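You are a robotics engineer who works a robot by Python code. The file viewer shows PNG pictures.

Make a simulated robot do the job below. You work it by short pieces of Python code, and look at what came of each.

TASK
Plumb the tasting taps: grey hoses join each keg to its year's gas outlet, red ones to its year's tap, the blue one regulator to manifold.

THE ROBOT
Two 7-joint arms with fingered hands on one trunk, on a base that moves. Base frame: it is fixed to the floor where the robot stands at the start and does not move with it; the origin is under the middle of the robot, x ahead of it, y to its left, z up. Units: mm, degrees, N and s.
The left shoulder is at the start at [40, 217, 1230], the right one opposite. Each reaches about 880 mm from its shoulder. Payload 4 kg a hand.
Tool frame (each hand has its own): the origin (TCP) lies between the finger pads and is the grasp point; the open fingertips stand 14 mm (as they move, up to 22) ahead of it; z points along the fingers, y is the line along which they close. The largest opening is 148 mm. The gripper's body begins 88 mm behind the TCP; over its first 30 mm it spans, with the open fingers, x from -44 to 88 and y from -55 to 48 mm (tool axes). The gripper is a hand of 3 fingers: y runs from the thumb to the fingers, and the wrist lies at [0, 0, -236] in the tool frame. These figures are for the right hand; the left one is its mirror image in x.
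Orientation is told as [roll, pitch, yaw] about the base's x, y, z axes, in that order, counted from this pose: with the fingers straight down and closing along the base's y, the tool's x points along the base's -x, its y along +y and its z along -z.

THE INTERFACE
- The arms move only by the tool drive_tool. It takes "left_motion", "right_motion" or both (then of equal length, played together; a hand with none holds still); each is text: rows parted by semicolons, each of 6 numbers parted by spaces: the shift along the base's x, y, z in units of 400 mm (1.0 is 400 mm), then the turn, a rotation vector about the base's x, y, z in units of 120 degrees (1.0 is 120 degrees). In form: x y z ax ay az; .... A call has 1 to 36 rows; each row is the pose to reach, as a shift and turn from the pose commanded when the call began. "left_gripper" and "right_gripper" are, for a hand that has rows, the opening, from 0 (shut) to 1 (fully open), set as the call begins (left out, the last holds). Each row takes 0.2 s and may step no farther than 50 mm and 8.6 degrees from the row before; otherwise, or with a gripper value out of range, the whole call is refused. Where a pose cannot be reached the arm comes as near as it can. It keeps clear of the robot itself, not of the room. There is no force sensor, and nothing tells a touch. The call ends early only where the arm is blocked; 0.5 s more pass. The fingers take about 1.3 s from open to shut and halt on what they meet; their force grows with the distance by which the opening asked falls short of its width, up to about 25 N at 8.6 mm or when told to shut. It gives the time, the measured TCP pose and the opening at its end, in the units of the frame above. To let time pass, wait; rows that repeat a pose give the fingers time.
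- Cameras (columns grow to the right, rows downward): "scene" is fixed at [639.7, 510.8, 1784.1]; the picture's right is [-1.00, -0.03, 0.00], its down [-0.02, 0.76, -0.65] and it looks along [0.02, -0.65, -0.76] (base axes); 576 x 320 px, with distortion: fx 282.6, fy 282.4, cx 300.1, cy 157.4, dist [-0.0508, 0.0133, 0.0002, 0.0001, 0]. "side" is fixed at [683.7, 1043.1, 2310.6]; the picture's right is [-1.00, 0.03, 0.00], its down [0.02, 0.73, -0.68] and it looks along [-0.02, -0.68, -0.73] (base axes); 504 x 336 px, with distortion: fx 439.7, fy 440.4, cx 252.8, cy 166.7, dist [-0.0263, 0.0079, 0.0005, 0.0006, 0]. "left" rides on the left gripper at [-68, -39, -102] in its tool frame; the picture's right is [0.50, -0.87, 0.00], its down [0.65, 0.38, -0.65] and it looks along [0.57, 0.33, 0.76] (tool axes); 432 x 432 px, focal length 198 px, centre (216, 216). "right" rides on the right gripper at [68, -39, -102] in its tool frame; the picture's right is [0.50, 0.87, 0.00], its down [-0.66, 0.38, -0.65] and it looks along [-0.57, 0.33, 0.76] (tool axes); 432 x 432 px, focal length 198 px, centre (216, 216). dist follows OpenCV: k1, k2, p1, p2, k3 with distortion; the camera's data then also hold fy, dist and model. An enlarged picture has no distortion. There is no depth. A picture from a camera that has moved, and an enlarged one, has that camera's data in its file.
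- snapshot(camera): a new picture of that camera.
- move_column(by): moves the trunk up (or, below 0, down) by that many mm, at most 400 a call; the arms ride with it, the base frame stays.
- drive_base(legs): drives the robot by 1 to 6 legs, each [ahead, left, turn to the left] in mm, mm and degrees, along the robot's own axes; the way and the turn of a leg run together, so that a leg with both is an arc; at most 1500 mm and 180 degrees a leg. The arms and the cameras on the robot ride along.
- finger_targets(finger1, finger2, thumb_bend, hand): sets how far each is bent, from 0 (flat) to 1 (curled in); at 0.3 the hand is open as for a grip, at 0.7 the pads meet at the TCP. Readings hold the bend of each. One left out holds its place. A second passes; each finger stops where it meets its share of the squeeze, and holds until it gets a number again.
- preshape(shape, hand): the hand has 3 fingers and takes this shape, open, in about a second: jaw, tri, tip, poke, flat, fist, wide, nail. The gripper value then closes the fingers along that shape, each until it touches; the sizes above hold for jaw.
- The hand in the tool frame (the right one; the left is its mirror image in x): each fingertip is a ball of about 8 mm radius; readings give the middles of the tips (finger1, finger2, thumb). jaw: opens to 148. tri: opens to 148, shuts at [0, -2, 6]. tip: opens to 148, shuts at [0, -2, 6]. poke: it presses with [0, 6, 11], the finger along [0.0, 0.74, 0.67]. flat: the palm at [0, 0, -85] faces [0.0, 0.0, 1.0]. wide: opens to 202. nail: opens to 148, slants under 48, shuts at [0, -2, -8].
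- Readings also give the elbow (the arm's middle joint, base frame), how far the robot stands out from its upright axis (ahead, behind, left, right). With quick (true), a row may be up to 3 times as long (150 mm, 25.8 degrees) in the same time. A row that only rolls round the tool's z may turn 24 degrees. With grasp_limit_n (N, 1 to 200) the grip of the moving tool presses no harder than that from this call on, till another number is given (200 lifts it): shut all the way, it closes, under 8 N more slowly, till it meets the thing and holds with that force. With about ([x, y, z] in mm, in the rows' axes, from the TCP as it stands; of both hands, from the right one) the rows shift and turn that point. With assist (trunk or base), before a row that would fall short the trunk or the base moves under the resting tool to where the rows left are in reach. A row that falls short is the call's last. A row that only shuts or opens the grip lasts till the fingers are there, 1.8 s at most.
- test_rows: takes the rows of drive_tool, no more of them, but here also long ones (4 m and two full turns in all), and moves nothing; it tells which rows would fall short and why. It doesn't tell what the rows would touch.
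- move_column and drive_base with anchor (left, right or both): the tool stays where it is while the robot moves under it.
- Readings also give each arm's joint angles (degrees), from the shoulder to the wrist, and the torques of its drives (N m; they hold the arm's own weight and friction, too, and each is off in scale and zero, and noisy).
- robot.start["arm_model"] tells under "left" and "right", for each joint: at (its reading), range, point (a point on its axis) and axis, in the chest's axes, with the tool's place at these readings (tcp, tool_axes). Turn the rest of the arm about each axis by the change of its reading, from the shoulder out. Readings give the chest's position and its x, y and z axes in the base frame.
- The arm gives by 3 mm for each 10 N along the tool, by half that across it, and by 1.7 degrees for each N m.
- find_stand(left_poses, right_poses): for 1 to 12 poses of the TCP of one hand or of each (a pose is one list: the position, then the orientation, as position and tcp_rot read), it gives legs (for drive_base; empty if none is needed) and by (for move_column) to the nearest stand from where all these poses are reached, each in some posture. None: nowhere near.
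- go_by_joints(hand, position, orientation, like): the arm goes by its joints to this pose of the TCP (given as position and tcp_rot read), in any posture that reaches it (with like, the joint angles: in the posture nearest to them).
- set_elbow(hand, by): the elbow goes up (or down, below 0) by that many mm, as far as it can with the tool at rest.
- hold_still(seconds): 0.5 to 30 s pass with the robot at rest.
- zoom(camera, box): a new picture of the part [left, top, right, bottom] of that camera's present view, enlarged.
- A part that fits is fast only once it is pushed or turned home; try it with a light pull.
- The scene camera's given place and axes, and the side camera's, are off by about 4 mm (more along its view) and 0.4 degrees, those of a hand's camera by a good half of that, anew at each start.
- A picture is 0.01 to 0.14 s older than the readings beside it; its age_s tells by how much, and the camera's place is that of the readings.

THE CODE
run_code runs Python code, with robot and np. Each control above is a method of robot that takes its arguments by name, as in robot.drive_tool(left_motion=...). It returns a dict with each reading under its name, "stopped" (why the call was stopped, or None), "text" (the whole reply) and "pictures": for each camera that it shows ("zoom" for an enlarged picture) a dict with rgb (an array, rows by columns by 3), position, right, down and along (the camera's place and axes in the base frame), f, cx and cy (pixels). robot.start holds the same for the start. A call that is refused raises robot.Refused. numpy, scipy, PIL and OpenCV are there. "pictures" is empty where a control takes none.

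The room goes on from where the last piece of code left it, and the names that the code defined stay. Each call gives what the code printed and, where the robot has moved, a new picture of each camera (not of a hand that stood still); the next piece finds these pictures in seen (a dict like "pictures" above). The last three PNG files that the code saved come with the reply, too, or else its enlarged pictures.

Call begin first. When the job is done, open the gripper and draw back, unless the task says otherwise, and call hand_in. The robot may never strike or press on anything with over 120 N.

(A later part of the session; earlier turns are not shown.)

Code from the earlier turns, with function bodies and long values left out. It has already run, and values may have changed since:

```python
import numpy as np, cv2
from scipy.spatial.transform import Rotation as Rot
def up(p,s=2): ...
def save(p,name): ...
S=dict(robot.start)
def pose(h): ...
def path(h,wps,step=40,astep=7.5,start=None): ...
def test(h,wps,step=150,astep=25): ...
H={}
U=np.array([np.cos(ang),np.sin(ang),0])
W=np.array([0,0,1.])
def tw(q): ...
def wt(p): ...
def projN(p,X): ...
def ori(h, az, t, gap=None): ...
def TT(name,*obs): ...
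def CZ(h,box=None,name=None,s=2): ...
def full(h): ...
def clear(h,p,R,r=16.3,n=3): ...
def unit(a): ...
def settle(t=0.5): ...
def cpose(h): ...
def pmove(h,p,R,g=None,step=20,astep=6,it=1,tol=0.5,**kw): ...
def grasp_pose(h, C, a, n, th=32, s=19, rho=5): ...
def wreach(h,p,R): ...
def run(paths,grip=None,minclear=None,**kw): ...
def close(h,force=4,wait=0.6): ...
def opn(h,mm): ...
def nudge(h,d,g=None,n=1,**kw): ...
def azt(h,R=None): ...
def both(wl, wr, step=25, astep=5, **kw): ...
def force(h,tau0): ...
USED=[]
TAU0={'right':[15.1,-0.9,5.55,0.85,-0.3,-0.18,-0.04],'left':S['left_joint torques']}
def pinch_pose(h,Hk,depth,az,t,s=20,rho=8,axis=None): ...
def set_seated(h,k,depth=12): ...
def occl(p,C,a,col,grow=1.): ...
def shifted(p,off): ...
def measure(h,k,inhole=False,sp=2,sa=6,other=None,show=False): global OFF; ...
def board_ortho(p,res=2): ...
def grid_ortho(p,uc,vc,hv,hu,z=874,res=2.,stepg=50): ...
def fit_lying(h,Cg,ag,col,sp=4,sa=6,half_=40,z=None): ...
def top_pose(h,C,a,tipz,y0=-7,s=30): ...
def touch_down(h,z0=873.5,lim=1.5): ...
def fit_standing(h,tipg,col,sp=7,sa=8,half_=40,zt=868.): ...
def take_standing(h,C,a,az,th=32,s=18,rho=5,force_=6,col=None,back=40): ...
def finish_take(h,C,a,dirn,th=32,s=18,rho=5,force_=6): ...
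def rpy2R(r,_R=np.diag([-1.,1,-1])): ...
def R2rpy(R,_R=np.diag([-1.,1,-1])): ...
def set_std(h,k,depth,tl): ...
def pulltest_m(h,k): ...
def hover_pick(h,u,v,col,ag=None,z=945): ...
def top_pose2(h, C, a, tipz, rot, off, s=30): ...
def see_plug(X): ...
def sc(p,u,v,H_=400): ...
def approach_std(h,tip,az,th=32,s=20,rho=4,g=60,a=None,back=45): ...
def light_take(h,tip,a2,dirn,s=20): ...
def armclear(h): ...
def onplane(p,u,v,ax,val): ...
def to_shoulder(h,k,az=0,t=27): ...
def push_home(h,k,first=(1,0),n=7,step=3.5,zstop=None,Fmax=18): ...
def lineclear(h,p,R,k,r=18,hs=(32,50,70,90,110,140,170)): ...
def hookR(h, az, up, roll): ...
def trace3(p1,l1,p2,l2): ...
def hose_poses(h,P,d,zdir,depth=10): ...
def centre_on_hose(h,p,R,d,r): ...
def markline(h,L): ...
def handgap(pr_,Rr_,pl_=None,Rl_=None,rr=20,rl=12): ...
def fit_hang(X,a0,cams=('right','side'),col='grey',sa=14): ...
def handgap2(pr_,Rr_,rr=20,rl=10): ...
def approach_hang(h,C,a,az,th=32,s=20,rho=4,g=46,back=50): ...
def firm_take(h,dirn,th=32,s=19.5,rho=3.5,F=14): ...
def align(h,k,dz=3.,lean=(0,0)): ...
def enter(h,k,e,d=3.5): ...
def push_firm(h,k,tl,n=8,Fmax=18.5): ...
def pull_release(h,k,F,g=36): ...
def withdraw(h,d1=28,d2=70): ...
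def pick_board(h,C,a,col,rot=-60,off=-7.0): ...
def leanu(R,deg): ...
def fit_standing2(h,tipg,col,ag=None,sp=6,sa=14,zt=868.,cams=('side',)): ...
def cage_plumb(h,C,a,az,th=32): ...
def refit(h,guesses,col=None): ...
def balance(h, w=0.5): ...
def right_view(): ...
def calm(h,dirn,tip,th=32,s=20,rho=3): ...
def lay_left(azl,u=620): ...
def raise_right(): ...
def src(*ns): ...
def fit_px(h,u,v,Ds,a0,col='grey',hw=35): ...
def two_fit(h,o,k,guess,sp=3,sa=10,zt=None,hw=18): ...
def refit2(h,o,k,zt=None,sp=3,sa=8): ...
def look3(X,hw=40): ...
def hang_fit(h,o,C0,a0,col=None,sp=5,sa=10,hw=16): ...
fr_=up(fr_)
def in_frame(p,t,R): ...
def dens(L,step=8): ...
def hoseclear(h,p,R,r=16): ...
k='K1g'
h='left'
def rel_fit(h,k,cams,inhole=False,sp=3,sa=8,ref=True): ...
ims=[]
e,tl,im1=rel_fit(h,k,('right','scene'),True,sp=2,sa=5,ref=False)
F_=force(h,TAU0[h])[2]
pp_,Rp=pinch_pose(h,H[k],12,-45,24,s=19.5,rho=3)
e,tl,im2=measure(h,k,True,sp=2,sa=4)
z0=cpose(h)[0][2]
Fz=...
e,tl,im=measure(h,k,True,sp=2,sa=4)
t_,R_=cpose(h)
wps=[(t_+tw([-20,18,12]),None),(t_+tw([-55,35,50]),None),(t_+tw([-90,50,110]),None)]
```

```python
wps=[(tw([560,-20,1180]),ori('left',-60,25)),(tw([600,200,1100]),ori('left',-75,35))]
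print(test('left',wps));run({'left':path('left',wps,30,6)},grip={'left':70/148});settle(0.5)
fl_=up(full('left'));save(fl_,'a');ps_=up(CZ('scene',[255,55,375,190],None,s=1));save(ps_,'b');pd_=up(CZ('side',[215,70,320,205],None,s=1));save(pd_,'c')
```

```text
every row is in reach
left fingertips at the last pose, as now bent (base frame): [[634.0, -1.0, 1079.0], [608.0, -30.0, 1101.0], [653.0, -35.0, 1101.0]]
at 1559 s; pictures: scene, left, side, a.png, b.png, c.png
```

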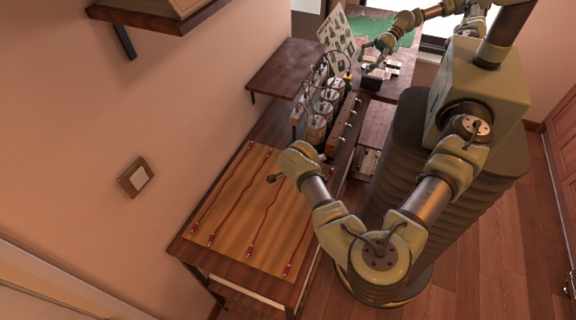

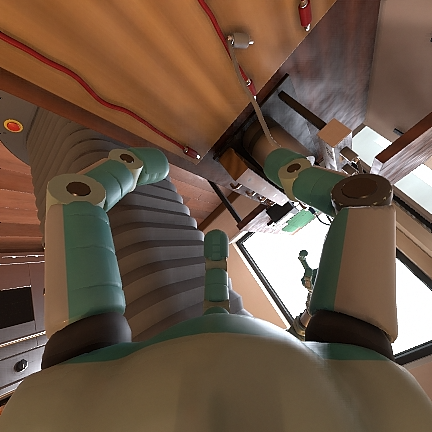

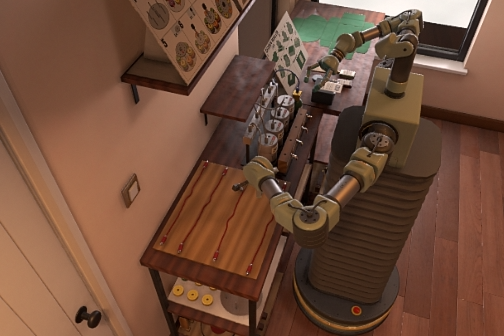

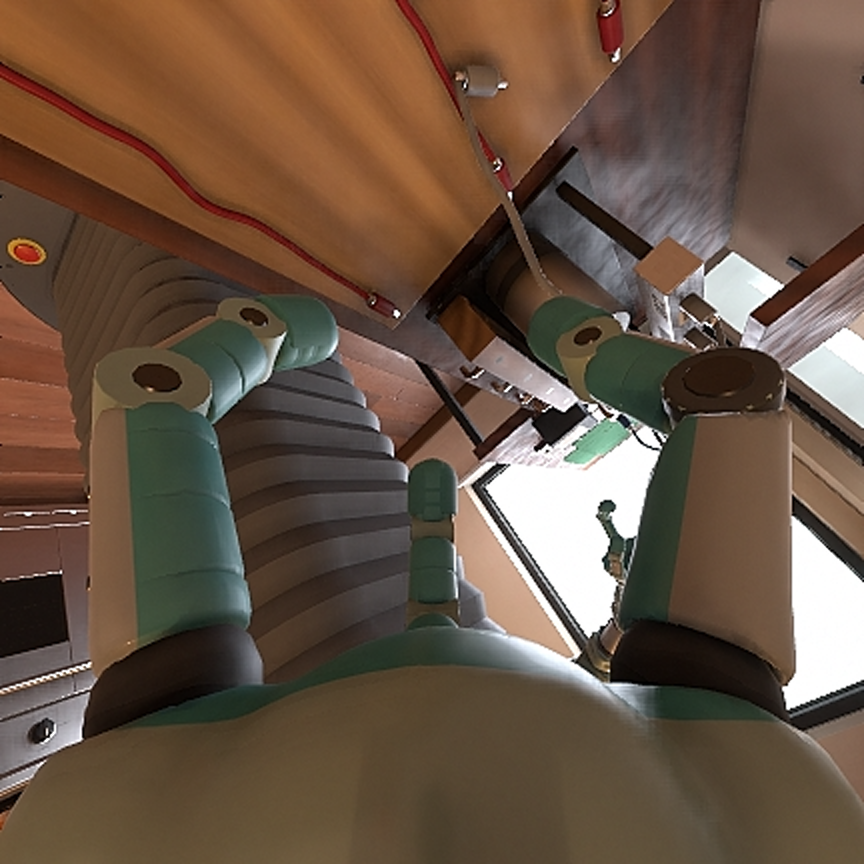

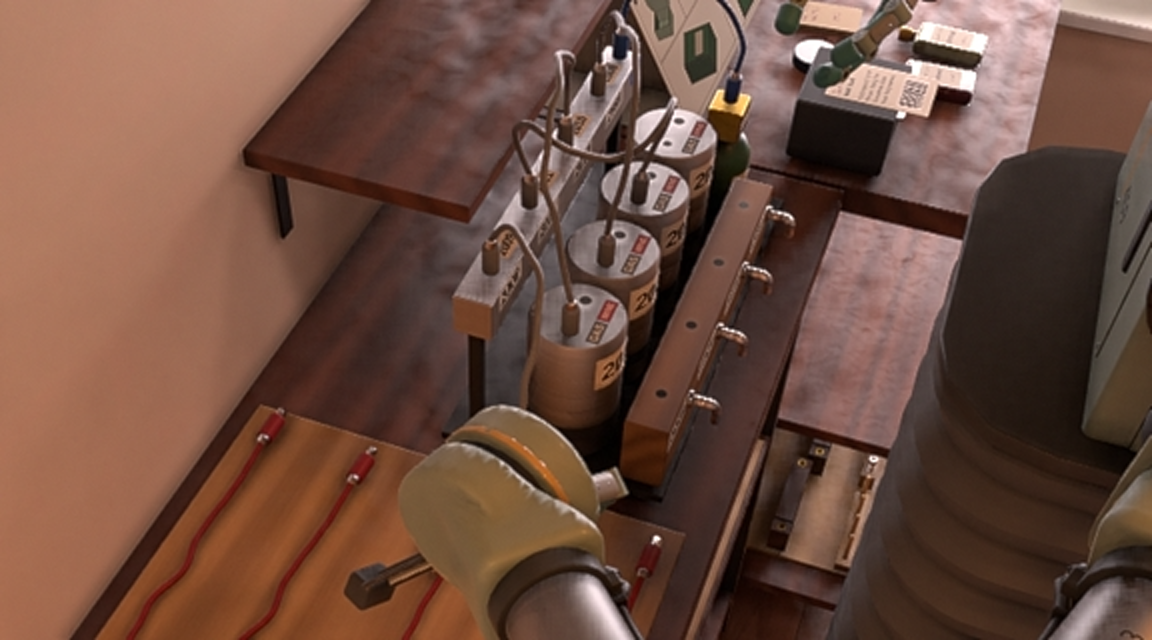

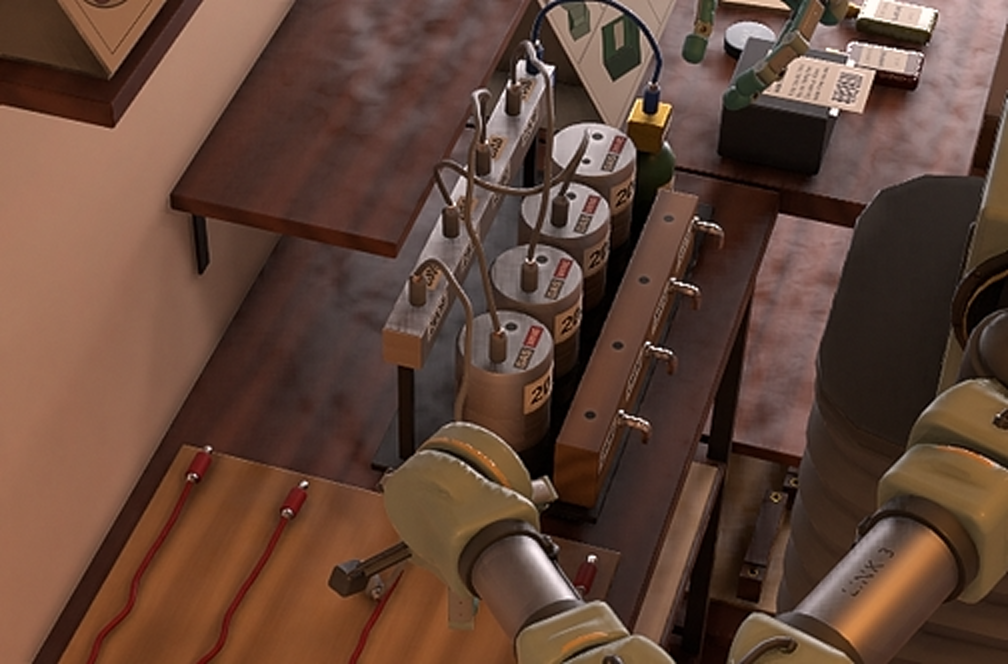

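```python
wl=[(tw([560,40,1160]),ori('left',-60,40)),(tw([540,-70,1150]),ori('left',-50,48))];wr=[(tw([545,-370,1200]),ori('right',55,50)),(tw([575,-385,1235]),ori('right',50,40))]
print(test('left',wl),test('right',wr))
both(wl,wr,step=30,astep=6,grip={'left':110/148,'right':110/148});settle(0.7)
fl_=up(full('left'));fr_=up(full('right'));save(fl_,'a');save(fr_,'b')
```

```text
left hand would fall short: row 2, 3 (row 2: joint 4 at its end (1 is at the shoulder); short by 23.0 mm and 2.0 degrees; the last pose is in reach with the trunk moved by -200.0 mm; with assist the robot looks for a place from which the rows are in reach)
left fingertips at the last pose, as now bent (base frame): [[476.0, -229.0, 1113.0], [456.0, -282.0, 1160.0], [525.0, -256.0, 1160.0]] every row is in reach
right fingertips at the last pose, as now bent (base frame): [[390.0, -572.0, 1210.0], [409.0, -528.0, 1241.0], [437.0, -577.0, 1242.0]]
Traceback (most recent call last):
  File "code349", line 4, in <module>
    both(wl,wr,step=30,astep=6,grip={'left':110/148,'right':110/148});settle(0.7)
    ~~~~^^^^^^^^^^^^^^^^^^^^^^^^^^^^^^^^^^^^^^^^^^^^^^^^^^^^^^^^^^^^^
  File "code72", line 12, in both
    return run({'left':pl,'right':pr_},**kw)
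  File "code49", line 9, in run
    return _run0(paths,grip,**kw)
  File "code47", line 14, in run
    if r['stopped'] or msg: raise Short(str(r['stopped'])+' '+' '.join(msg)+' '+str({h:(wt(pose(h)[0]).round(),S[h+'_joint angles']) for h in paths}))
                            ^^^^^^^^^^^^^^^^^^^^^^^^^^^^^^^^^^^^^^^^^^^^^^^^^^^^^^^^^^^^^^^^^^^^^^^^^^^^^^^^^^^^^^^^^^^^^^^^^^^^^^^^^^^^^^^^^^^^^^^^^^
Short: None left hand out of reach, approached as far as the arm can: row 6 (row 6: joint 4 at its end (1 is at the shoulder); short by 24.0 mm and 2.0 degrees) {'left': (array([ 569.,   61., 1149.]), [95.8, 58.7, -96.5, 144.1, -123.7, 59.6, 73.3]), 'right': (array([ 546., -370., 1201.]), [51.1, 106.3, -55.1, 131.3, -62.9, 45.5, 3.0])}
at 1562 s; pictures: scene, right, left, side
```

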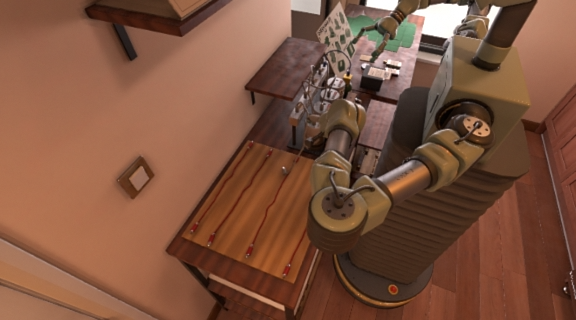

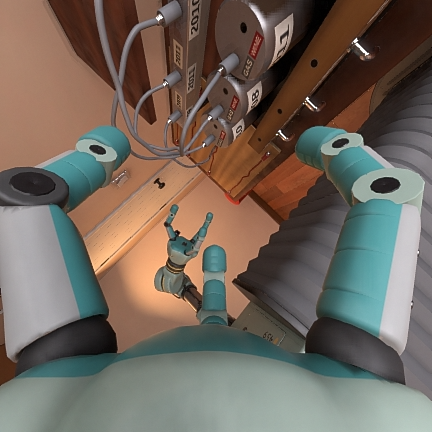

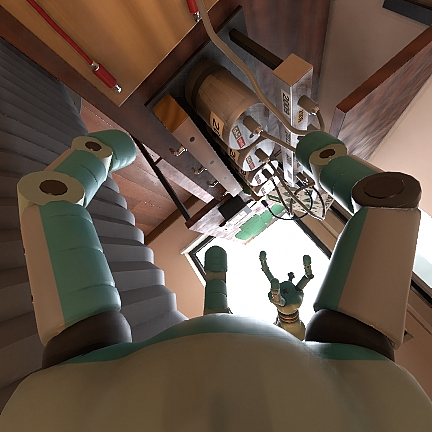

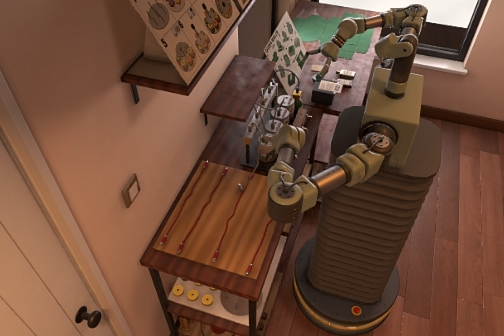

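```python
fl_=up(full('left'));f1_=up(CZ('right',[80,0,270,190],None,s=1))
wr=[(tw([580,-330,1280]),ori('right',40,30)),(tw([610,-215,1290]),ori('right',15,12))];print(test('right',wr))
run({'right':path('right',wr,30,6)});settle(0.7);f2_=up(full('right'));save(f1_,'a');save(f2_,'b')
```

```text
every row is in reach
right fingertips at the last pose, as now bent (base frame): [[440.0, -407.0, 1271.0], [536.0, -362.0, 1290.0], [526.0, -470.0, 1290.0]]
at 1566 s; pictures: scene, right, side, a.png, b.png
```

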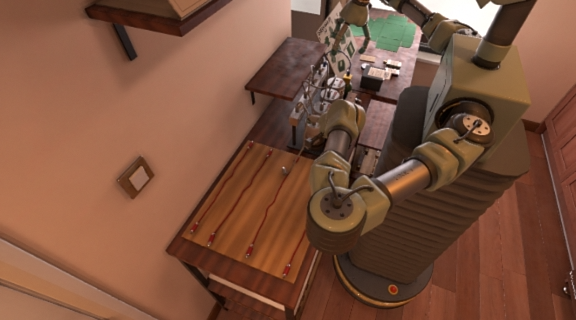

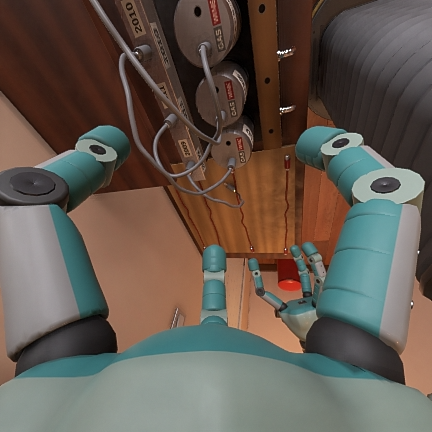

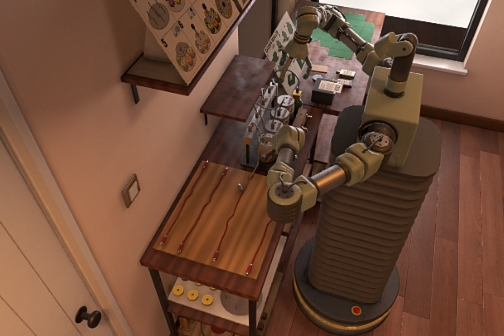

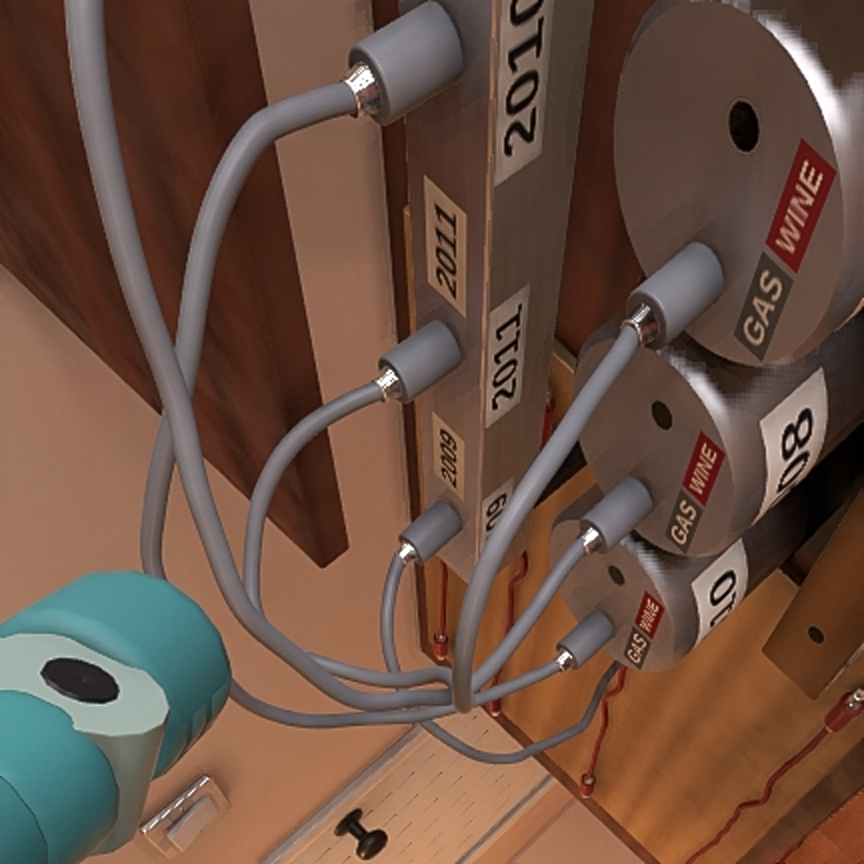

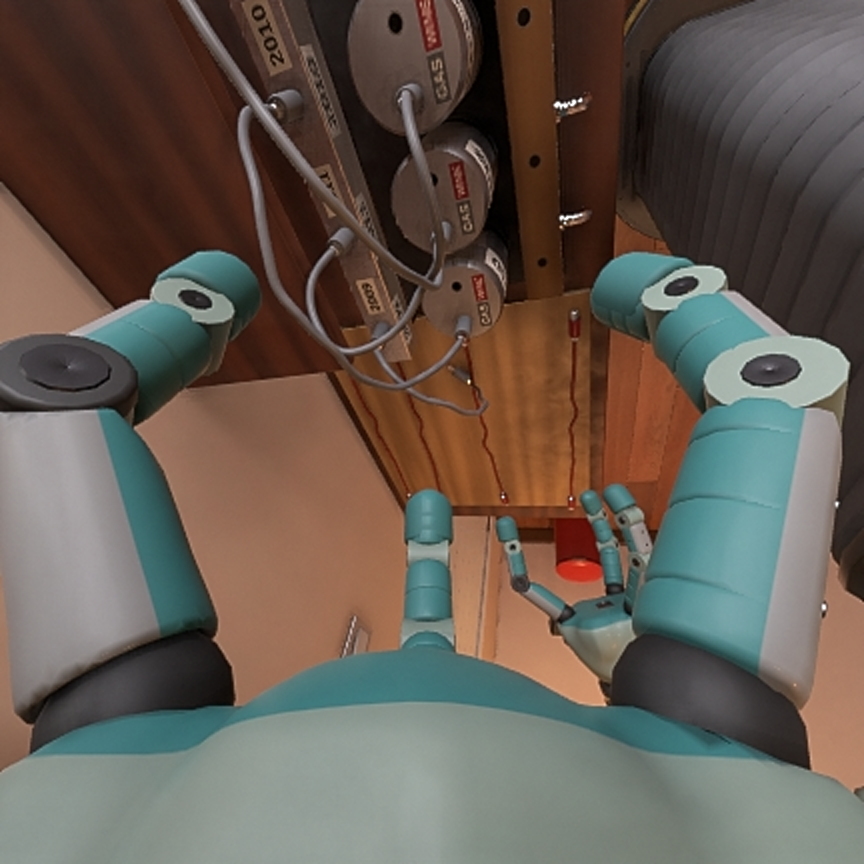

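```python
import io,contextlib
def tr3(*a):
    b=io.StringIO()
    with contextlib.redirect_stdout(b):L=trace3(*a)
    print(' | '.join(l for l in b.getvalue().split('\n')));return L
LG2=tr3(f1_,[(590,540),(545,600),(495,665),(465,693),(420,705),(360,700),(300,660),(240,605),(195,490),(175,400),(130,280),(95,140),(85,10)],f2_,[(445,235),(440,270),(430,285),(400,265),(350,220),(300,160),(240,85),(185,0),(150,-60)])
LG3=tr3(f1_,[(637,325),(590,405),(520,505),(475,600),(462,700),(380,678),(310,658),(255,600),(258,510),(300,435),(380,385)],f2_,[(405,98),(415,150),(432,200),(438,250),(420,300),(385,338),(350,352),(320,330),(310,290),(325,260),(335,248)])
LG1=tr3(f1_,[(358,92),(270,120),(215,210),(185,370),(160,470),(152,560),(235,690),(310,720),(420,715),(490,692),(562,660)],f2_,[(272,108),(245,112),(248,160),(262,230),(280,295),(320,345),(365,382),(405,385),(440,365),(462,335)])
LG4=tr3(f1_,[(407,553),(390,620),(397,695),(440,735),(500,758),(570,735),(610,675)],f2_,[(380,335),(385,370),(410,395),(450,407),(480,412),(485,402),(470,383)])
save(fl_,'a')
```

```text
[ 672. -146. 1021.] 0.0 22 | [ 660. -164. 1065.] 0.3 22 | [ 648. -182. 1107.] 0.5 22 | [ 645. -187. 1125.] 0.0 26 | [ 651. -192. 1142.] 0.1 45 | [ 656. -213. 1161.] 0.3 61 | [ 666. -238. 1171.] 0.1 76 | [ 675. -263. 1178.] 0.1 92 | [ 689. -286. 1172.] 0.1 108 | [ 698. -299. 1163.] 0.2 116 | [ 706. -320. 1160.] 0.2 130 | [ 715. -337. 1152.] 0.0 142 | [ 723. -349. 1141.] 0.1 152 | 
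[ 659. -275. 1042.] 0.2 0 | [ 653. -271. 1069.] 0.1 4 | [ 643. -274. 1108.] 0.1 4 | [ 638. -258. 1129.] 0.1 20 | [ 638. -206. 1135.] 0.2 60 | [ 679. -162. 1135.] 0.3 92 | [ 706. -153. 1146.] 0.3 111 | [ 730. -166. 1148.] 0.1 134 | [ 741. -189. 1130.] 0.1 156 | [ 766. -173. 1091.] 0.9 156 | [ 743. -199. 1067.] 0.0 195 | 
[ 742. -293. 1067.] 1.0 0 | [ 744. -296. 1092.] 0.1 16 | [ 731. -296. 1121.] 0.8 20 | [ 740. -255. 1138.] 0.0 53 | [ 730. -245. 1161.] 0.0 61 | [ 726. -222. 1176.] 0.1 76 | [ 711. -162. 1177.] 0.3 109 | [ 700. -127. 1158.] 0.0 128 | [ 682. -100. 1115.] 0.0 151 | [ 672.  -88. 1080.] 0.1 164 | [ 661.  -86. 1041.] 0.4 179 | 
[ 731. -118. 1071.] 1.2 0 | [ 730.  -86. 1087.] 0.2 22 | [ 706.  -74. 1108.] 0.3 39 | [ 684.  -53. 1101.] 0.2 54 | [ 664.  -19. 1076.] 0.1 72 | [ 657.   19. 1022.] 0.7 100 | [679.  75. 946.] 0.3 105 |
at 1566 s; pictures: a.png
```

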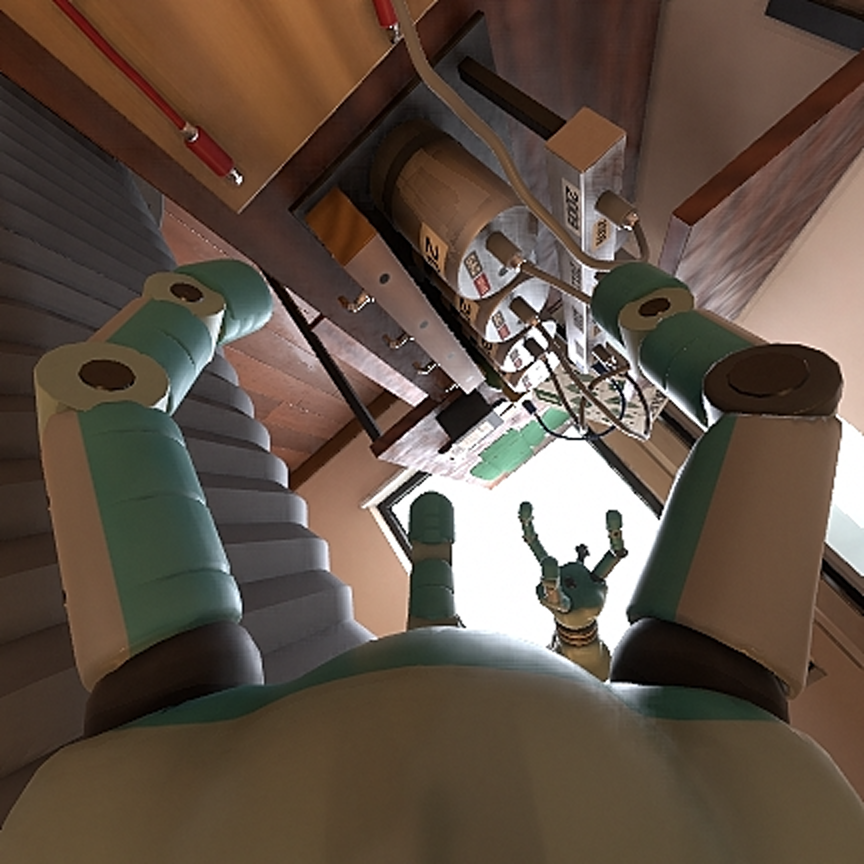

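```python
HOSES={'G1':dens([H['M2'],H['M2']+W*38]+list(LG1[1:-1])+[H['K0g']+W*38,H['K0g']]),
'G2':dens([H['K1g'],H['K1g']+W*38]+list(LG2[2:])+[tw([738,-375,1105]),H['M3']+W*38,H['M3']]),
'G3':dens([H['K2g'],H['K2g']+W*38]+list(LG3[1:4])+[tw([648,-198,1134])]+list(LG3[5:9])+[H['M1']+W*38,H['M1']]),
'B':dens([tw(q) for q in [(741,-453,1035),(741,-455,1085),(732,-457,1108),(713,-459,1120),(685,-461,1126),(653,-464,1122),(632,-466,1102),(621,-468,1070),(625,-468,1002)]])}
P_=(LG4[4]*0.4+LG4[5]*0.6);d_=unit(LG4[5]-LG4[4]+0.3*(LG4[6]-LG4[5]));print(wt(P_).round(),wt(d_).round(2))
cands=hose_poses('left',P_,d_,tw([0.1,-0.8,-0.57]),depth=14)
for i,(p,R) in enumerate(cands):print(i,tuple(map(float,azt('left',R))),round(np.degrees(Rot.from_matrix(R@pose('left')[1].T).magnitude())),clear('left',p,R,r=35,n=2),hoseclear('left',p,R,35),wt(p+R@[-68,-39,-102]).round())
```

```text
[ 660.    4. 1044.] [-0.01  0.58 -0.81]
0 (137.6, -47.0, 32.0) 168 [('keg0', 47.7), ('man', 50.6)] {'G1': 47, 'G2': 139, 'G3': 142, 'B': 418} [ 612.   32. 1148.]
1 (48.1, -42.7, -38.0) 133 [('keg0', 47.4), ('man', 49.6)] {'G1': 43, 'G2': 135, 'G3': 145, 'B': 421} [ 573.   68. 1091.]
2 (5.0, 3.0, -54.6) 75 [('keg0', 47.7), ('man', 50.6)] {'G1': 47, 'G2': 139, 'G3': 142, 'B': 418} [ 611.  111. 1038.]
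3 (-42.4, 47.0, -32.0) 24 [('keg0', 47.4), ('man', 49.6)] {'G1': 43, 'G2': 135, 'G3': 145, 'B': 421} [ 689.  118. 1042.]
4 (-131.9, 42.7, 38.0) 52 [('keg0', 47.7), ('man', 50.6)] {'G1': 47, 'G2': 139, 'G3': 142, 'B': 418} [ 729.   82. 1099.]
5 (-175.0, -3.0, 54.6) 109 [('keg0', 47.4), ('man', 49.6)] {'G1': 43, 'G2': 135, 'G3': 145, 'B': 421} [ 690.   39. 1152.]
at 1566 s; pictures: none, as the robot has not moved
```

```python
h='left';pc,Rc=cands[4];pc=centre_on_hose(h,pc,Rc,d_,35)
wps=[(tw([610,130,1160]),ori('left',-90,45)),(pc-70*Rc[:,2],Rc)];print(test(h,wps+[(pc,Rc)]))
run({h:path(h,wps,25,6)},grip={h:56/148});settle(0.5)
fl_=up(full('left'));im=fl_['rgb'].copy()
for u in projN(fl_,np.vstack([LG4,P_])):cv2.circle(im,(int(u[0]),int(u[1])),4,(0,255,0),-1)
save(im,'a')
```

```text
every row is in reach
left fingertips at the last pose, as now bent (base frame): [[665.0, -222.0, 991.0], [562.0, -226.0, 1030.0], [643.0, -280.0, 1079.0]]
at 1570 s; pictures: scene, left, side, a.png
```

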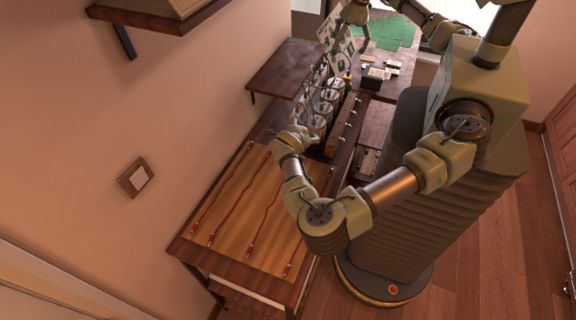

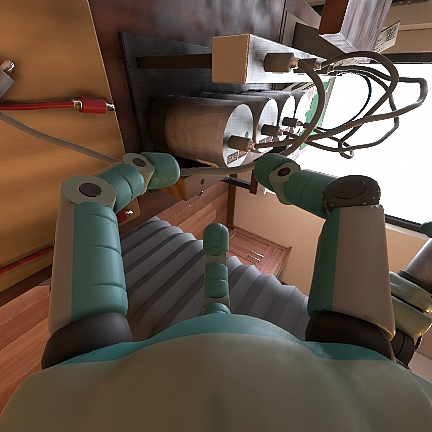

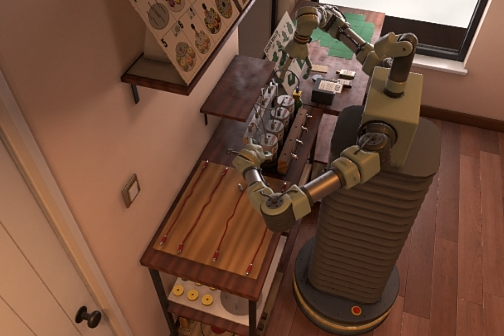

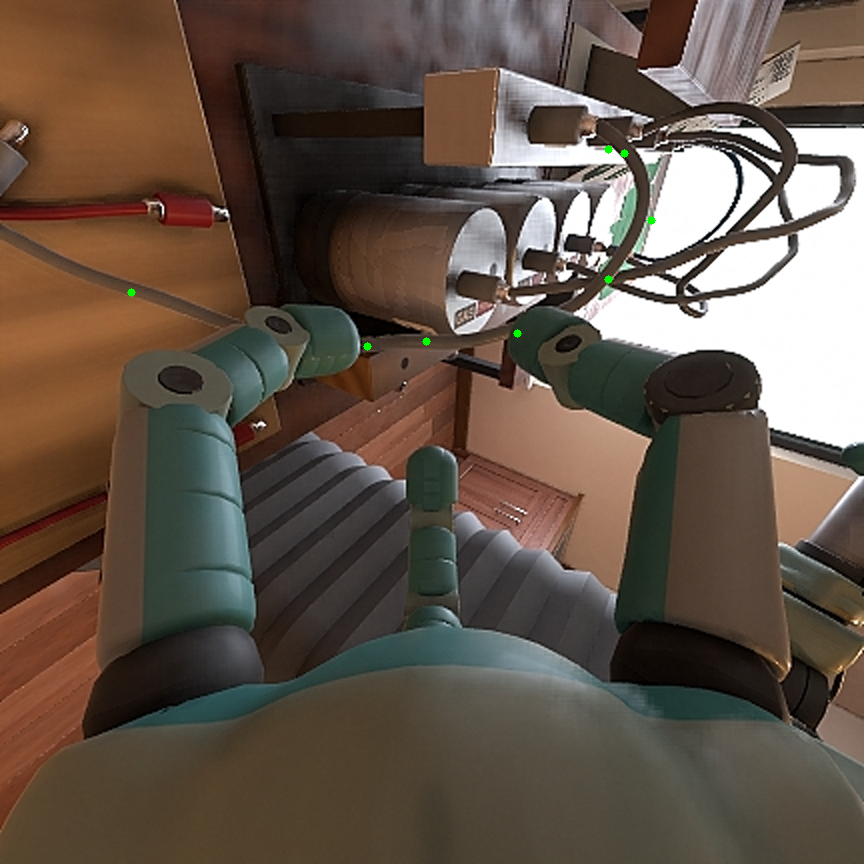

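```python
run({h:path(h,[(pc,Rc)],15,6)});im0=full(h)['rgb'];close(h,5,0.5);save(np.hstack([im0,full(h)['rgb']]),'a')
```

```text
gap 0.0 [[-7.0, 4.0, 6.5], [5.8, 4.2, 6.9], [-0.3, -5.7, 7.4]]
at 1575 s; pictures: scene, left, side, a.png
```

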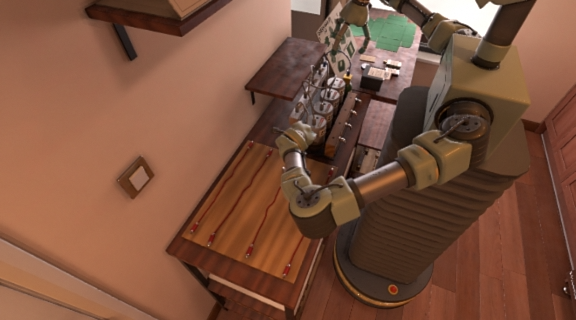

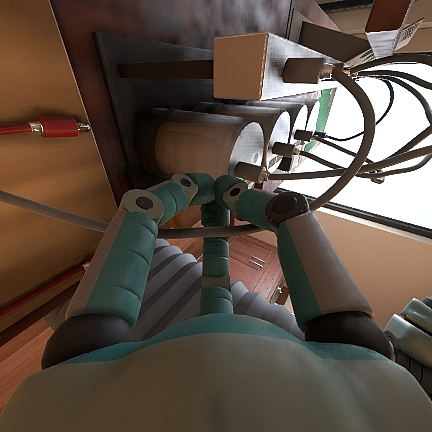

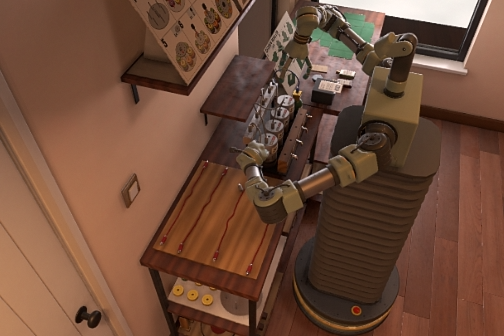

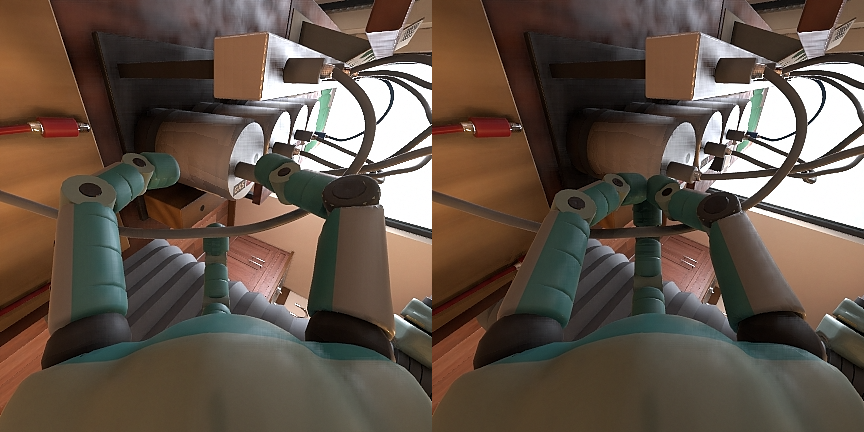

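```python
t_,R_=cpose(h);rU=lambda d:Rot.from_rotvec(np.radians(d)*U).as_matrix()
wps=[(tw([665,15,1095]),rU(10)@R_),(tw([688,18,1150]),rU(20)@R_),(tw([702,14,1180]),rU(27)@R_)]
print(test(h,wps),[hoseclear(h,p,R,8) for p,R in wps],[clear(h,p,R,8,1) for p,R in wps])
run({h:path(h,wps,8,3)});settle(1.5)
save(up(full('left')),'a');save(up(CZ('scene',[255,85,345,185],None,s=1)),'b')
```

```text
every row is in reach
left fingertips at the last pose, as now bent (base frame): [[671.0, -227.0, 1171.0], [658.0, -229.0, 1172.0], [666.0, -236.0, 1175.0]] [{'G1': 84, 'G2': 176, 'G3': 153, 'B': 455}, {'G1': 103, 'G2': 189, 'G3': 149, 'B': 456}, {'G1': 113, 'G2': 197, 'G3': 150, 'B': 453}] [[('man', 96.7)], [('shelf', 128.5)], [('upshelf', 130.2)]]
at 1582 s; pictures: scene, left, side, a.png, b.png
```

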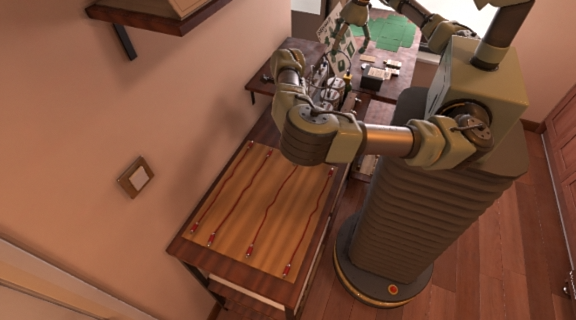

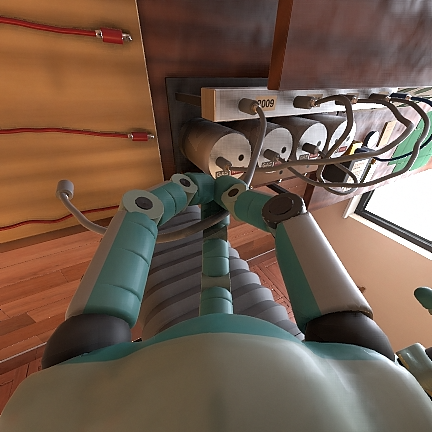

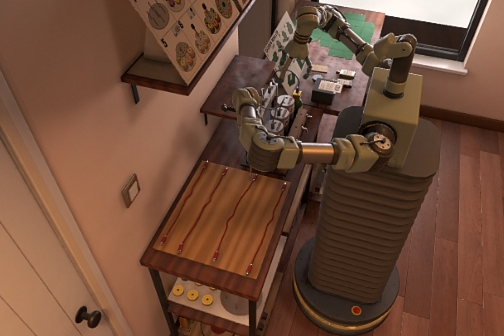

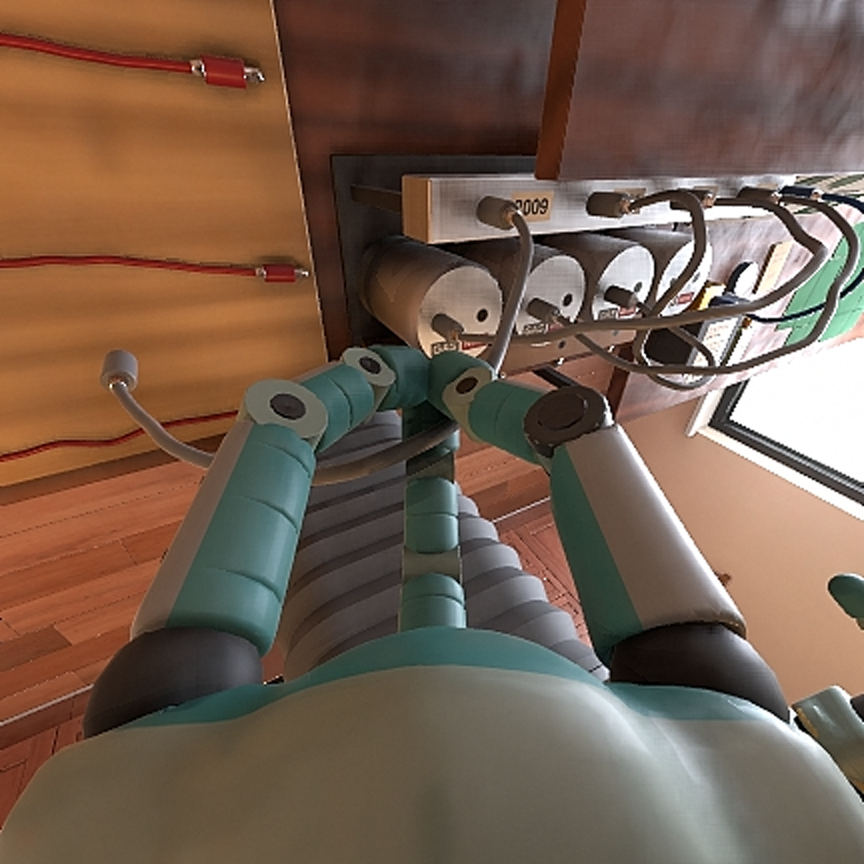

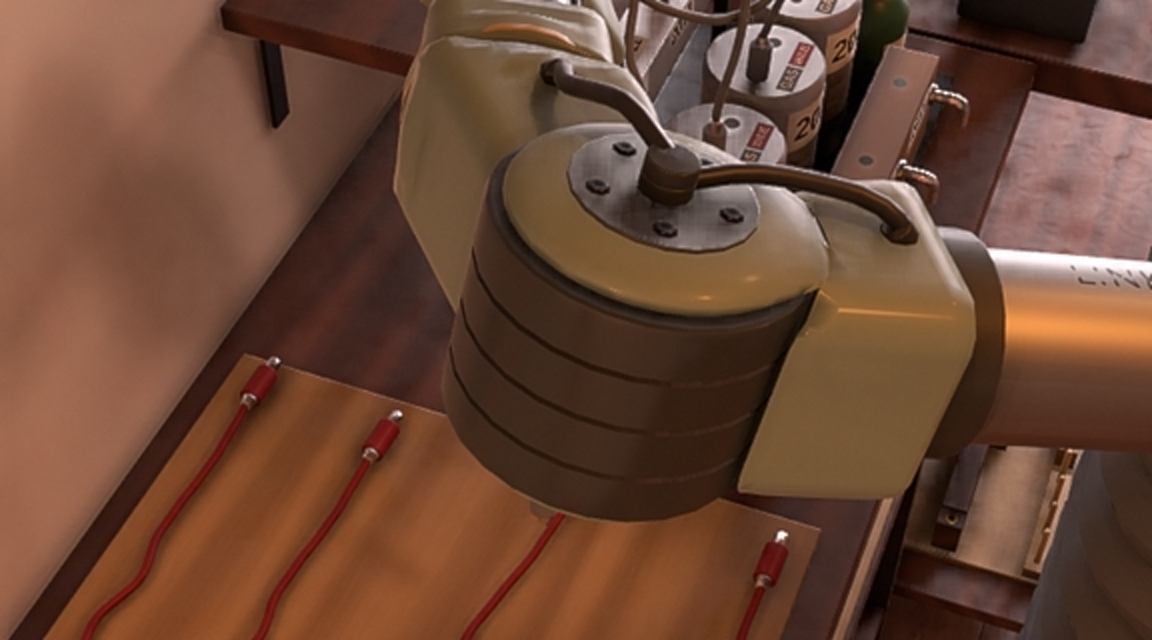

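```python
C_,a_,im=fit_px('left',60,183,(190,215,240),-W,hw=22);save(im,'a')
dirn=tw([np.cos(np.radians(20)),np.sin(np.radians(20)),0]);pg,Rg,ng=grasp_pose('right',C_,a_,dirn,th=33,s=19.5,rho=3)
print(wt(pg).round(),azt('right',Rg),handgap(pg,Rg,rr=30,rl=8),clear('right',pg,Rg,30),hoseclear('right',pg,Rg,30),wreach('right',pg,Rg),S['left_elbow'],wt(np.array(S['left_elbow'])))
```

```text
190 [ 700.7  104.5 1104.3] [-0.4  0.2 -0.9] (18.6, [35])
215 [ 690.1  107.5 1078.8] [-0.15  0.06 -0.99] (15.3, [20])
240 [ 679.7  112.  1052.7] [-0.13  0.05 -0.99] (19.9, [25])
[ 677.  109. 1073.] (np.float64(17.2), np.float64(27.1), np.float64(6.1)) 7 [('keg0', 131.6), ('man', 139.8), ('shelf', 156.7)] {'G1': 99, 'G2': 169, 'G3': 154, 'B': 448} 475.5961160536551 [616.3, 156.1, 1418.6] [ 525.11850924  358.39008253 1418.6       ]
at 1585 s; pictures: a.png
```

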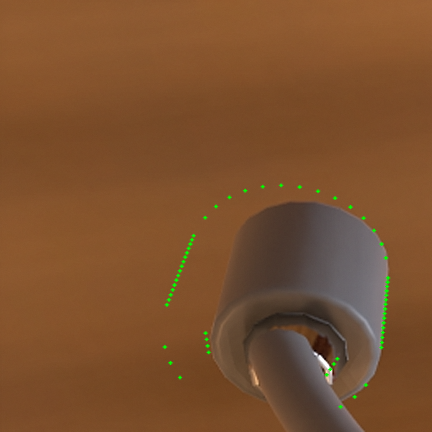

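```python
wr=[(tw([570,-130,1250]),ori('right',20,15)),(tw([565,0,1140]),ori('right',20,25)),(tw([595,75,1065]),ori('right',20,33))]
print(test('right',wr),[handgap(p,R,rr=35,rl=8) for p,R in wr],[hoseclear('right',p,R,35) for p,R in wr])
run({'right':path('right',wr,30,6)},grip={'right':56/148});settle(1)
fr_=full('right');fl_=full('left');save(up(fr_),'a');save(up(fl_),'b')
```

```text
every row is in reach
right fingertips at the last pose, as now bent (base frame): [[535.0, -132.0, 1025.0], [614.0, -78.0, 1077.0], [614.0, -187.0, 1077.0]] [130, 74, 68] [{'G1': 123, 'G2': 110, 'G3': 122, 'B': 328}, {'G1': 108, 'G2': 155, 'G3': 146, 'B': 384}, {'G1': 124, 'G2': 174, 'G3': 179, 'B': 431}]
at 1592 s; pictures: scene, right, side, a.png, b.png
```

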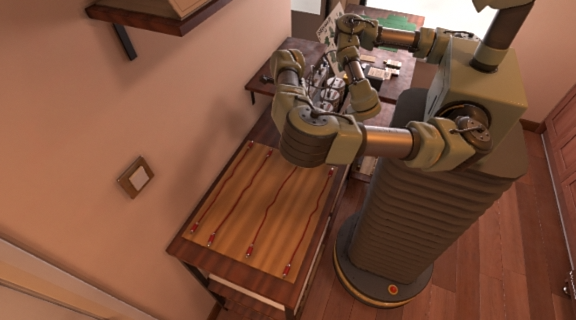

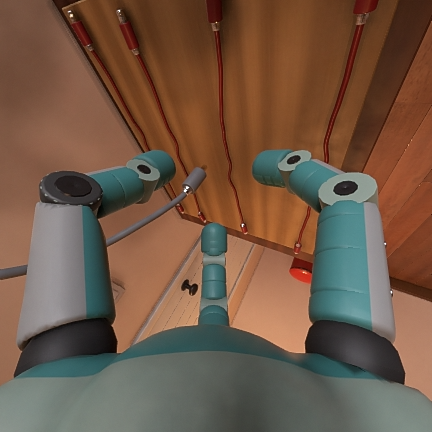

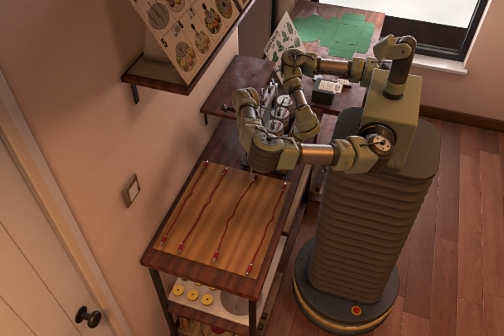

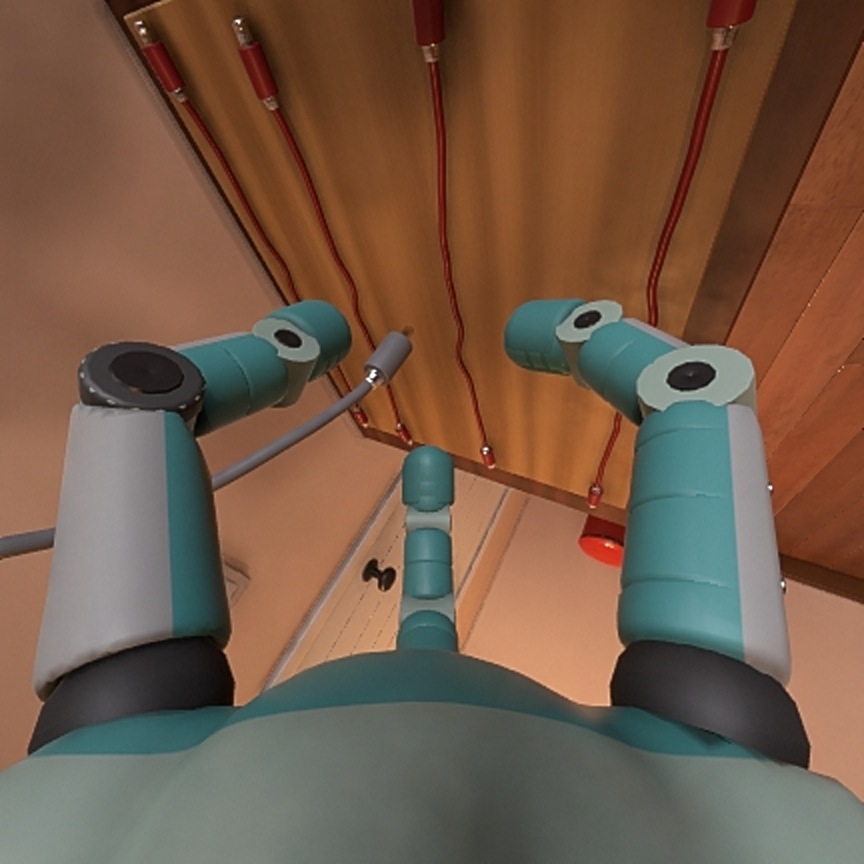

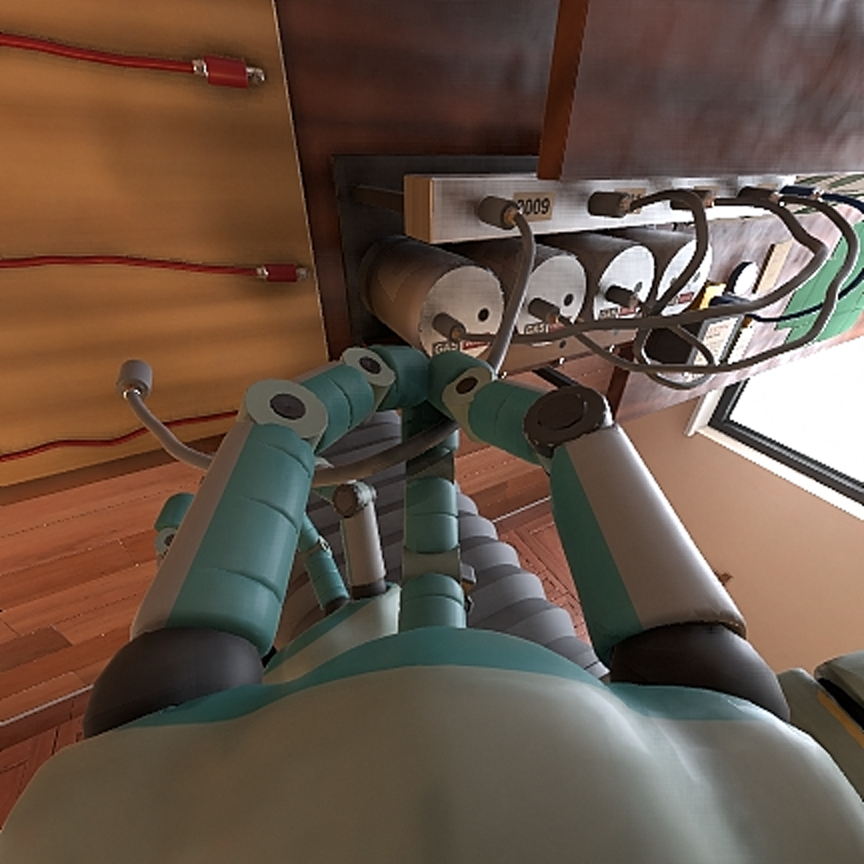

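```python
X=TT('plug',(fr_,389/2,355/2),(fl_,134/2,378/2));h='right'
C_,a_,im=hang_fit(h,'left',X-13*W,-W,sp=4,sa=10,hw=20);save(im,'a')
for az_ in (20,0,-15,-30,-45):
    dirn=tw([np.cos(np.radians(az_)),np.sin(np.radians(az_)),0]);pg,Rg,ng=grasp_pose(h,C_,a_,dirn,th=33,s=19.5,rho=3)
    print(az_,wt(pg).round(),tuple(map(float,azt(h,Rg))),handgap(pg,Rg,rr=28,rl=8),hoseclear(h,pg,Rg,30)['G1'],round(wreach(h,pg,Rg)),test(h,[(pg,Rg)])[:60])
```

```text
plug [ 661.   124.1 1010.4] [0.8, 0.8]
(83.0, [51, 45]) [ 658.9  124.5 1000.4] [ 0. -0. -1.] right theta 32.9 side 0.4 s [39.2 69.3 68.7] d [105.4  59.4  78.1] rho 87.1 lat -21.6 tip [-30.2   6.5 105.4]
20 [ 653.  123. 1020.] (20.2, 33.1, -0.4) 69 112 467 every row is in reach
right fingertips at the last pose, as 
0 [ 653.  125. 1020.] (0.2, 33.2, -0.3) 88 150 497 every row is in reach
right fingertips at the last pose, as 
-15 [ 653.  126. 1020.] (-14.9, 33.2, -0.3) 98 154 527 every row is in reach
right fingertips at the last pose, as 
-30 [ 654.  127. 1020.] (-29.9, 33.3, -0.2) 109 161 561 every row is in reach
right fingertips at the last pose, as 
-45 [ 655.  129. 1020.] (-45.0, 33.3, -0.1) 118 168 595 right hand would fall short: row 3 (row 3: joint 2, 5 at its
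at 1593 s; pictures: scene, side, a.png
```

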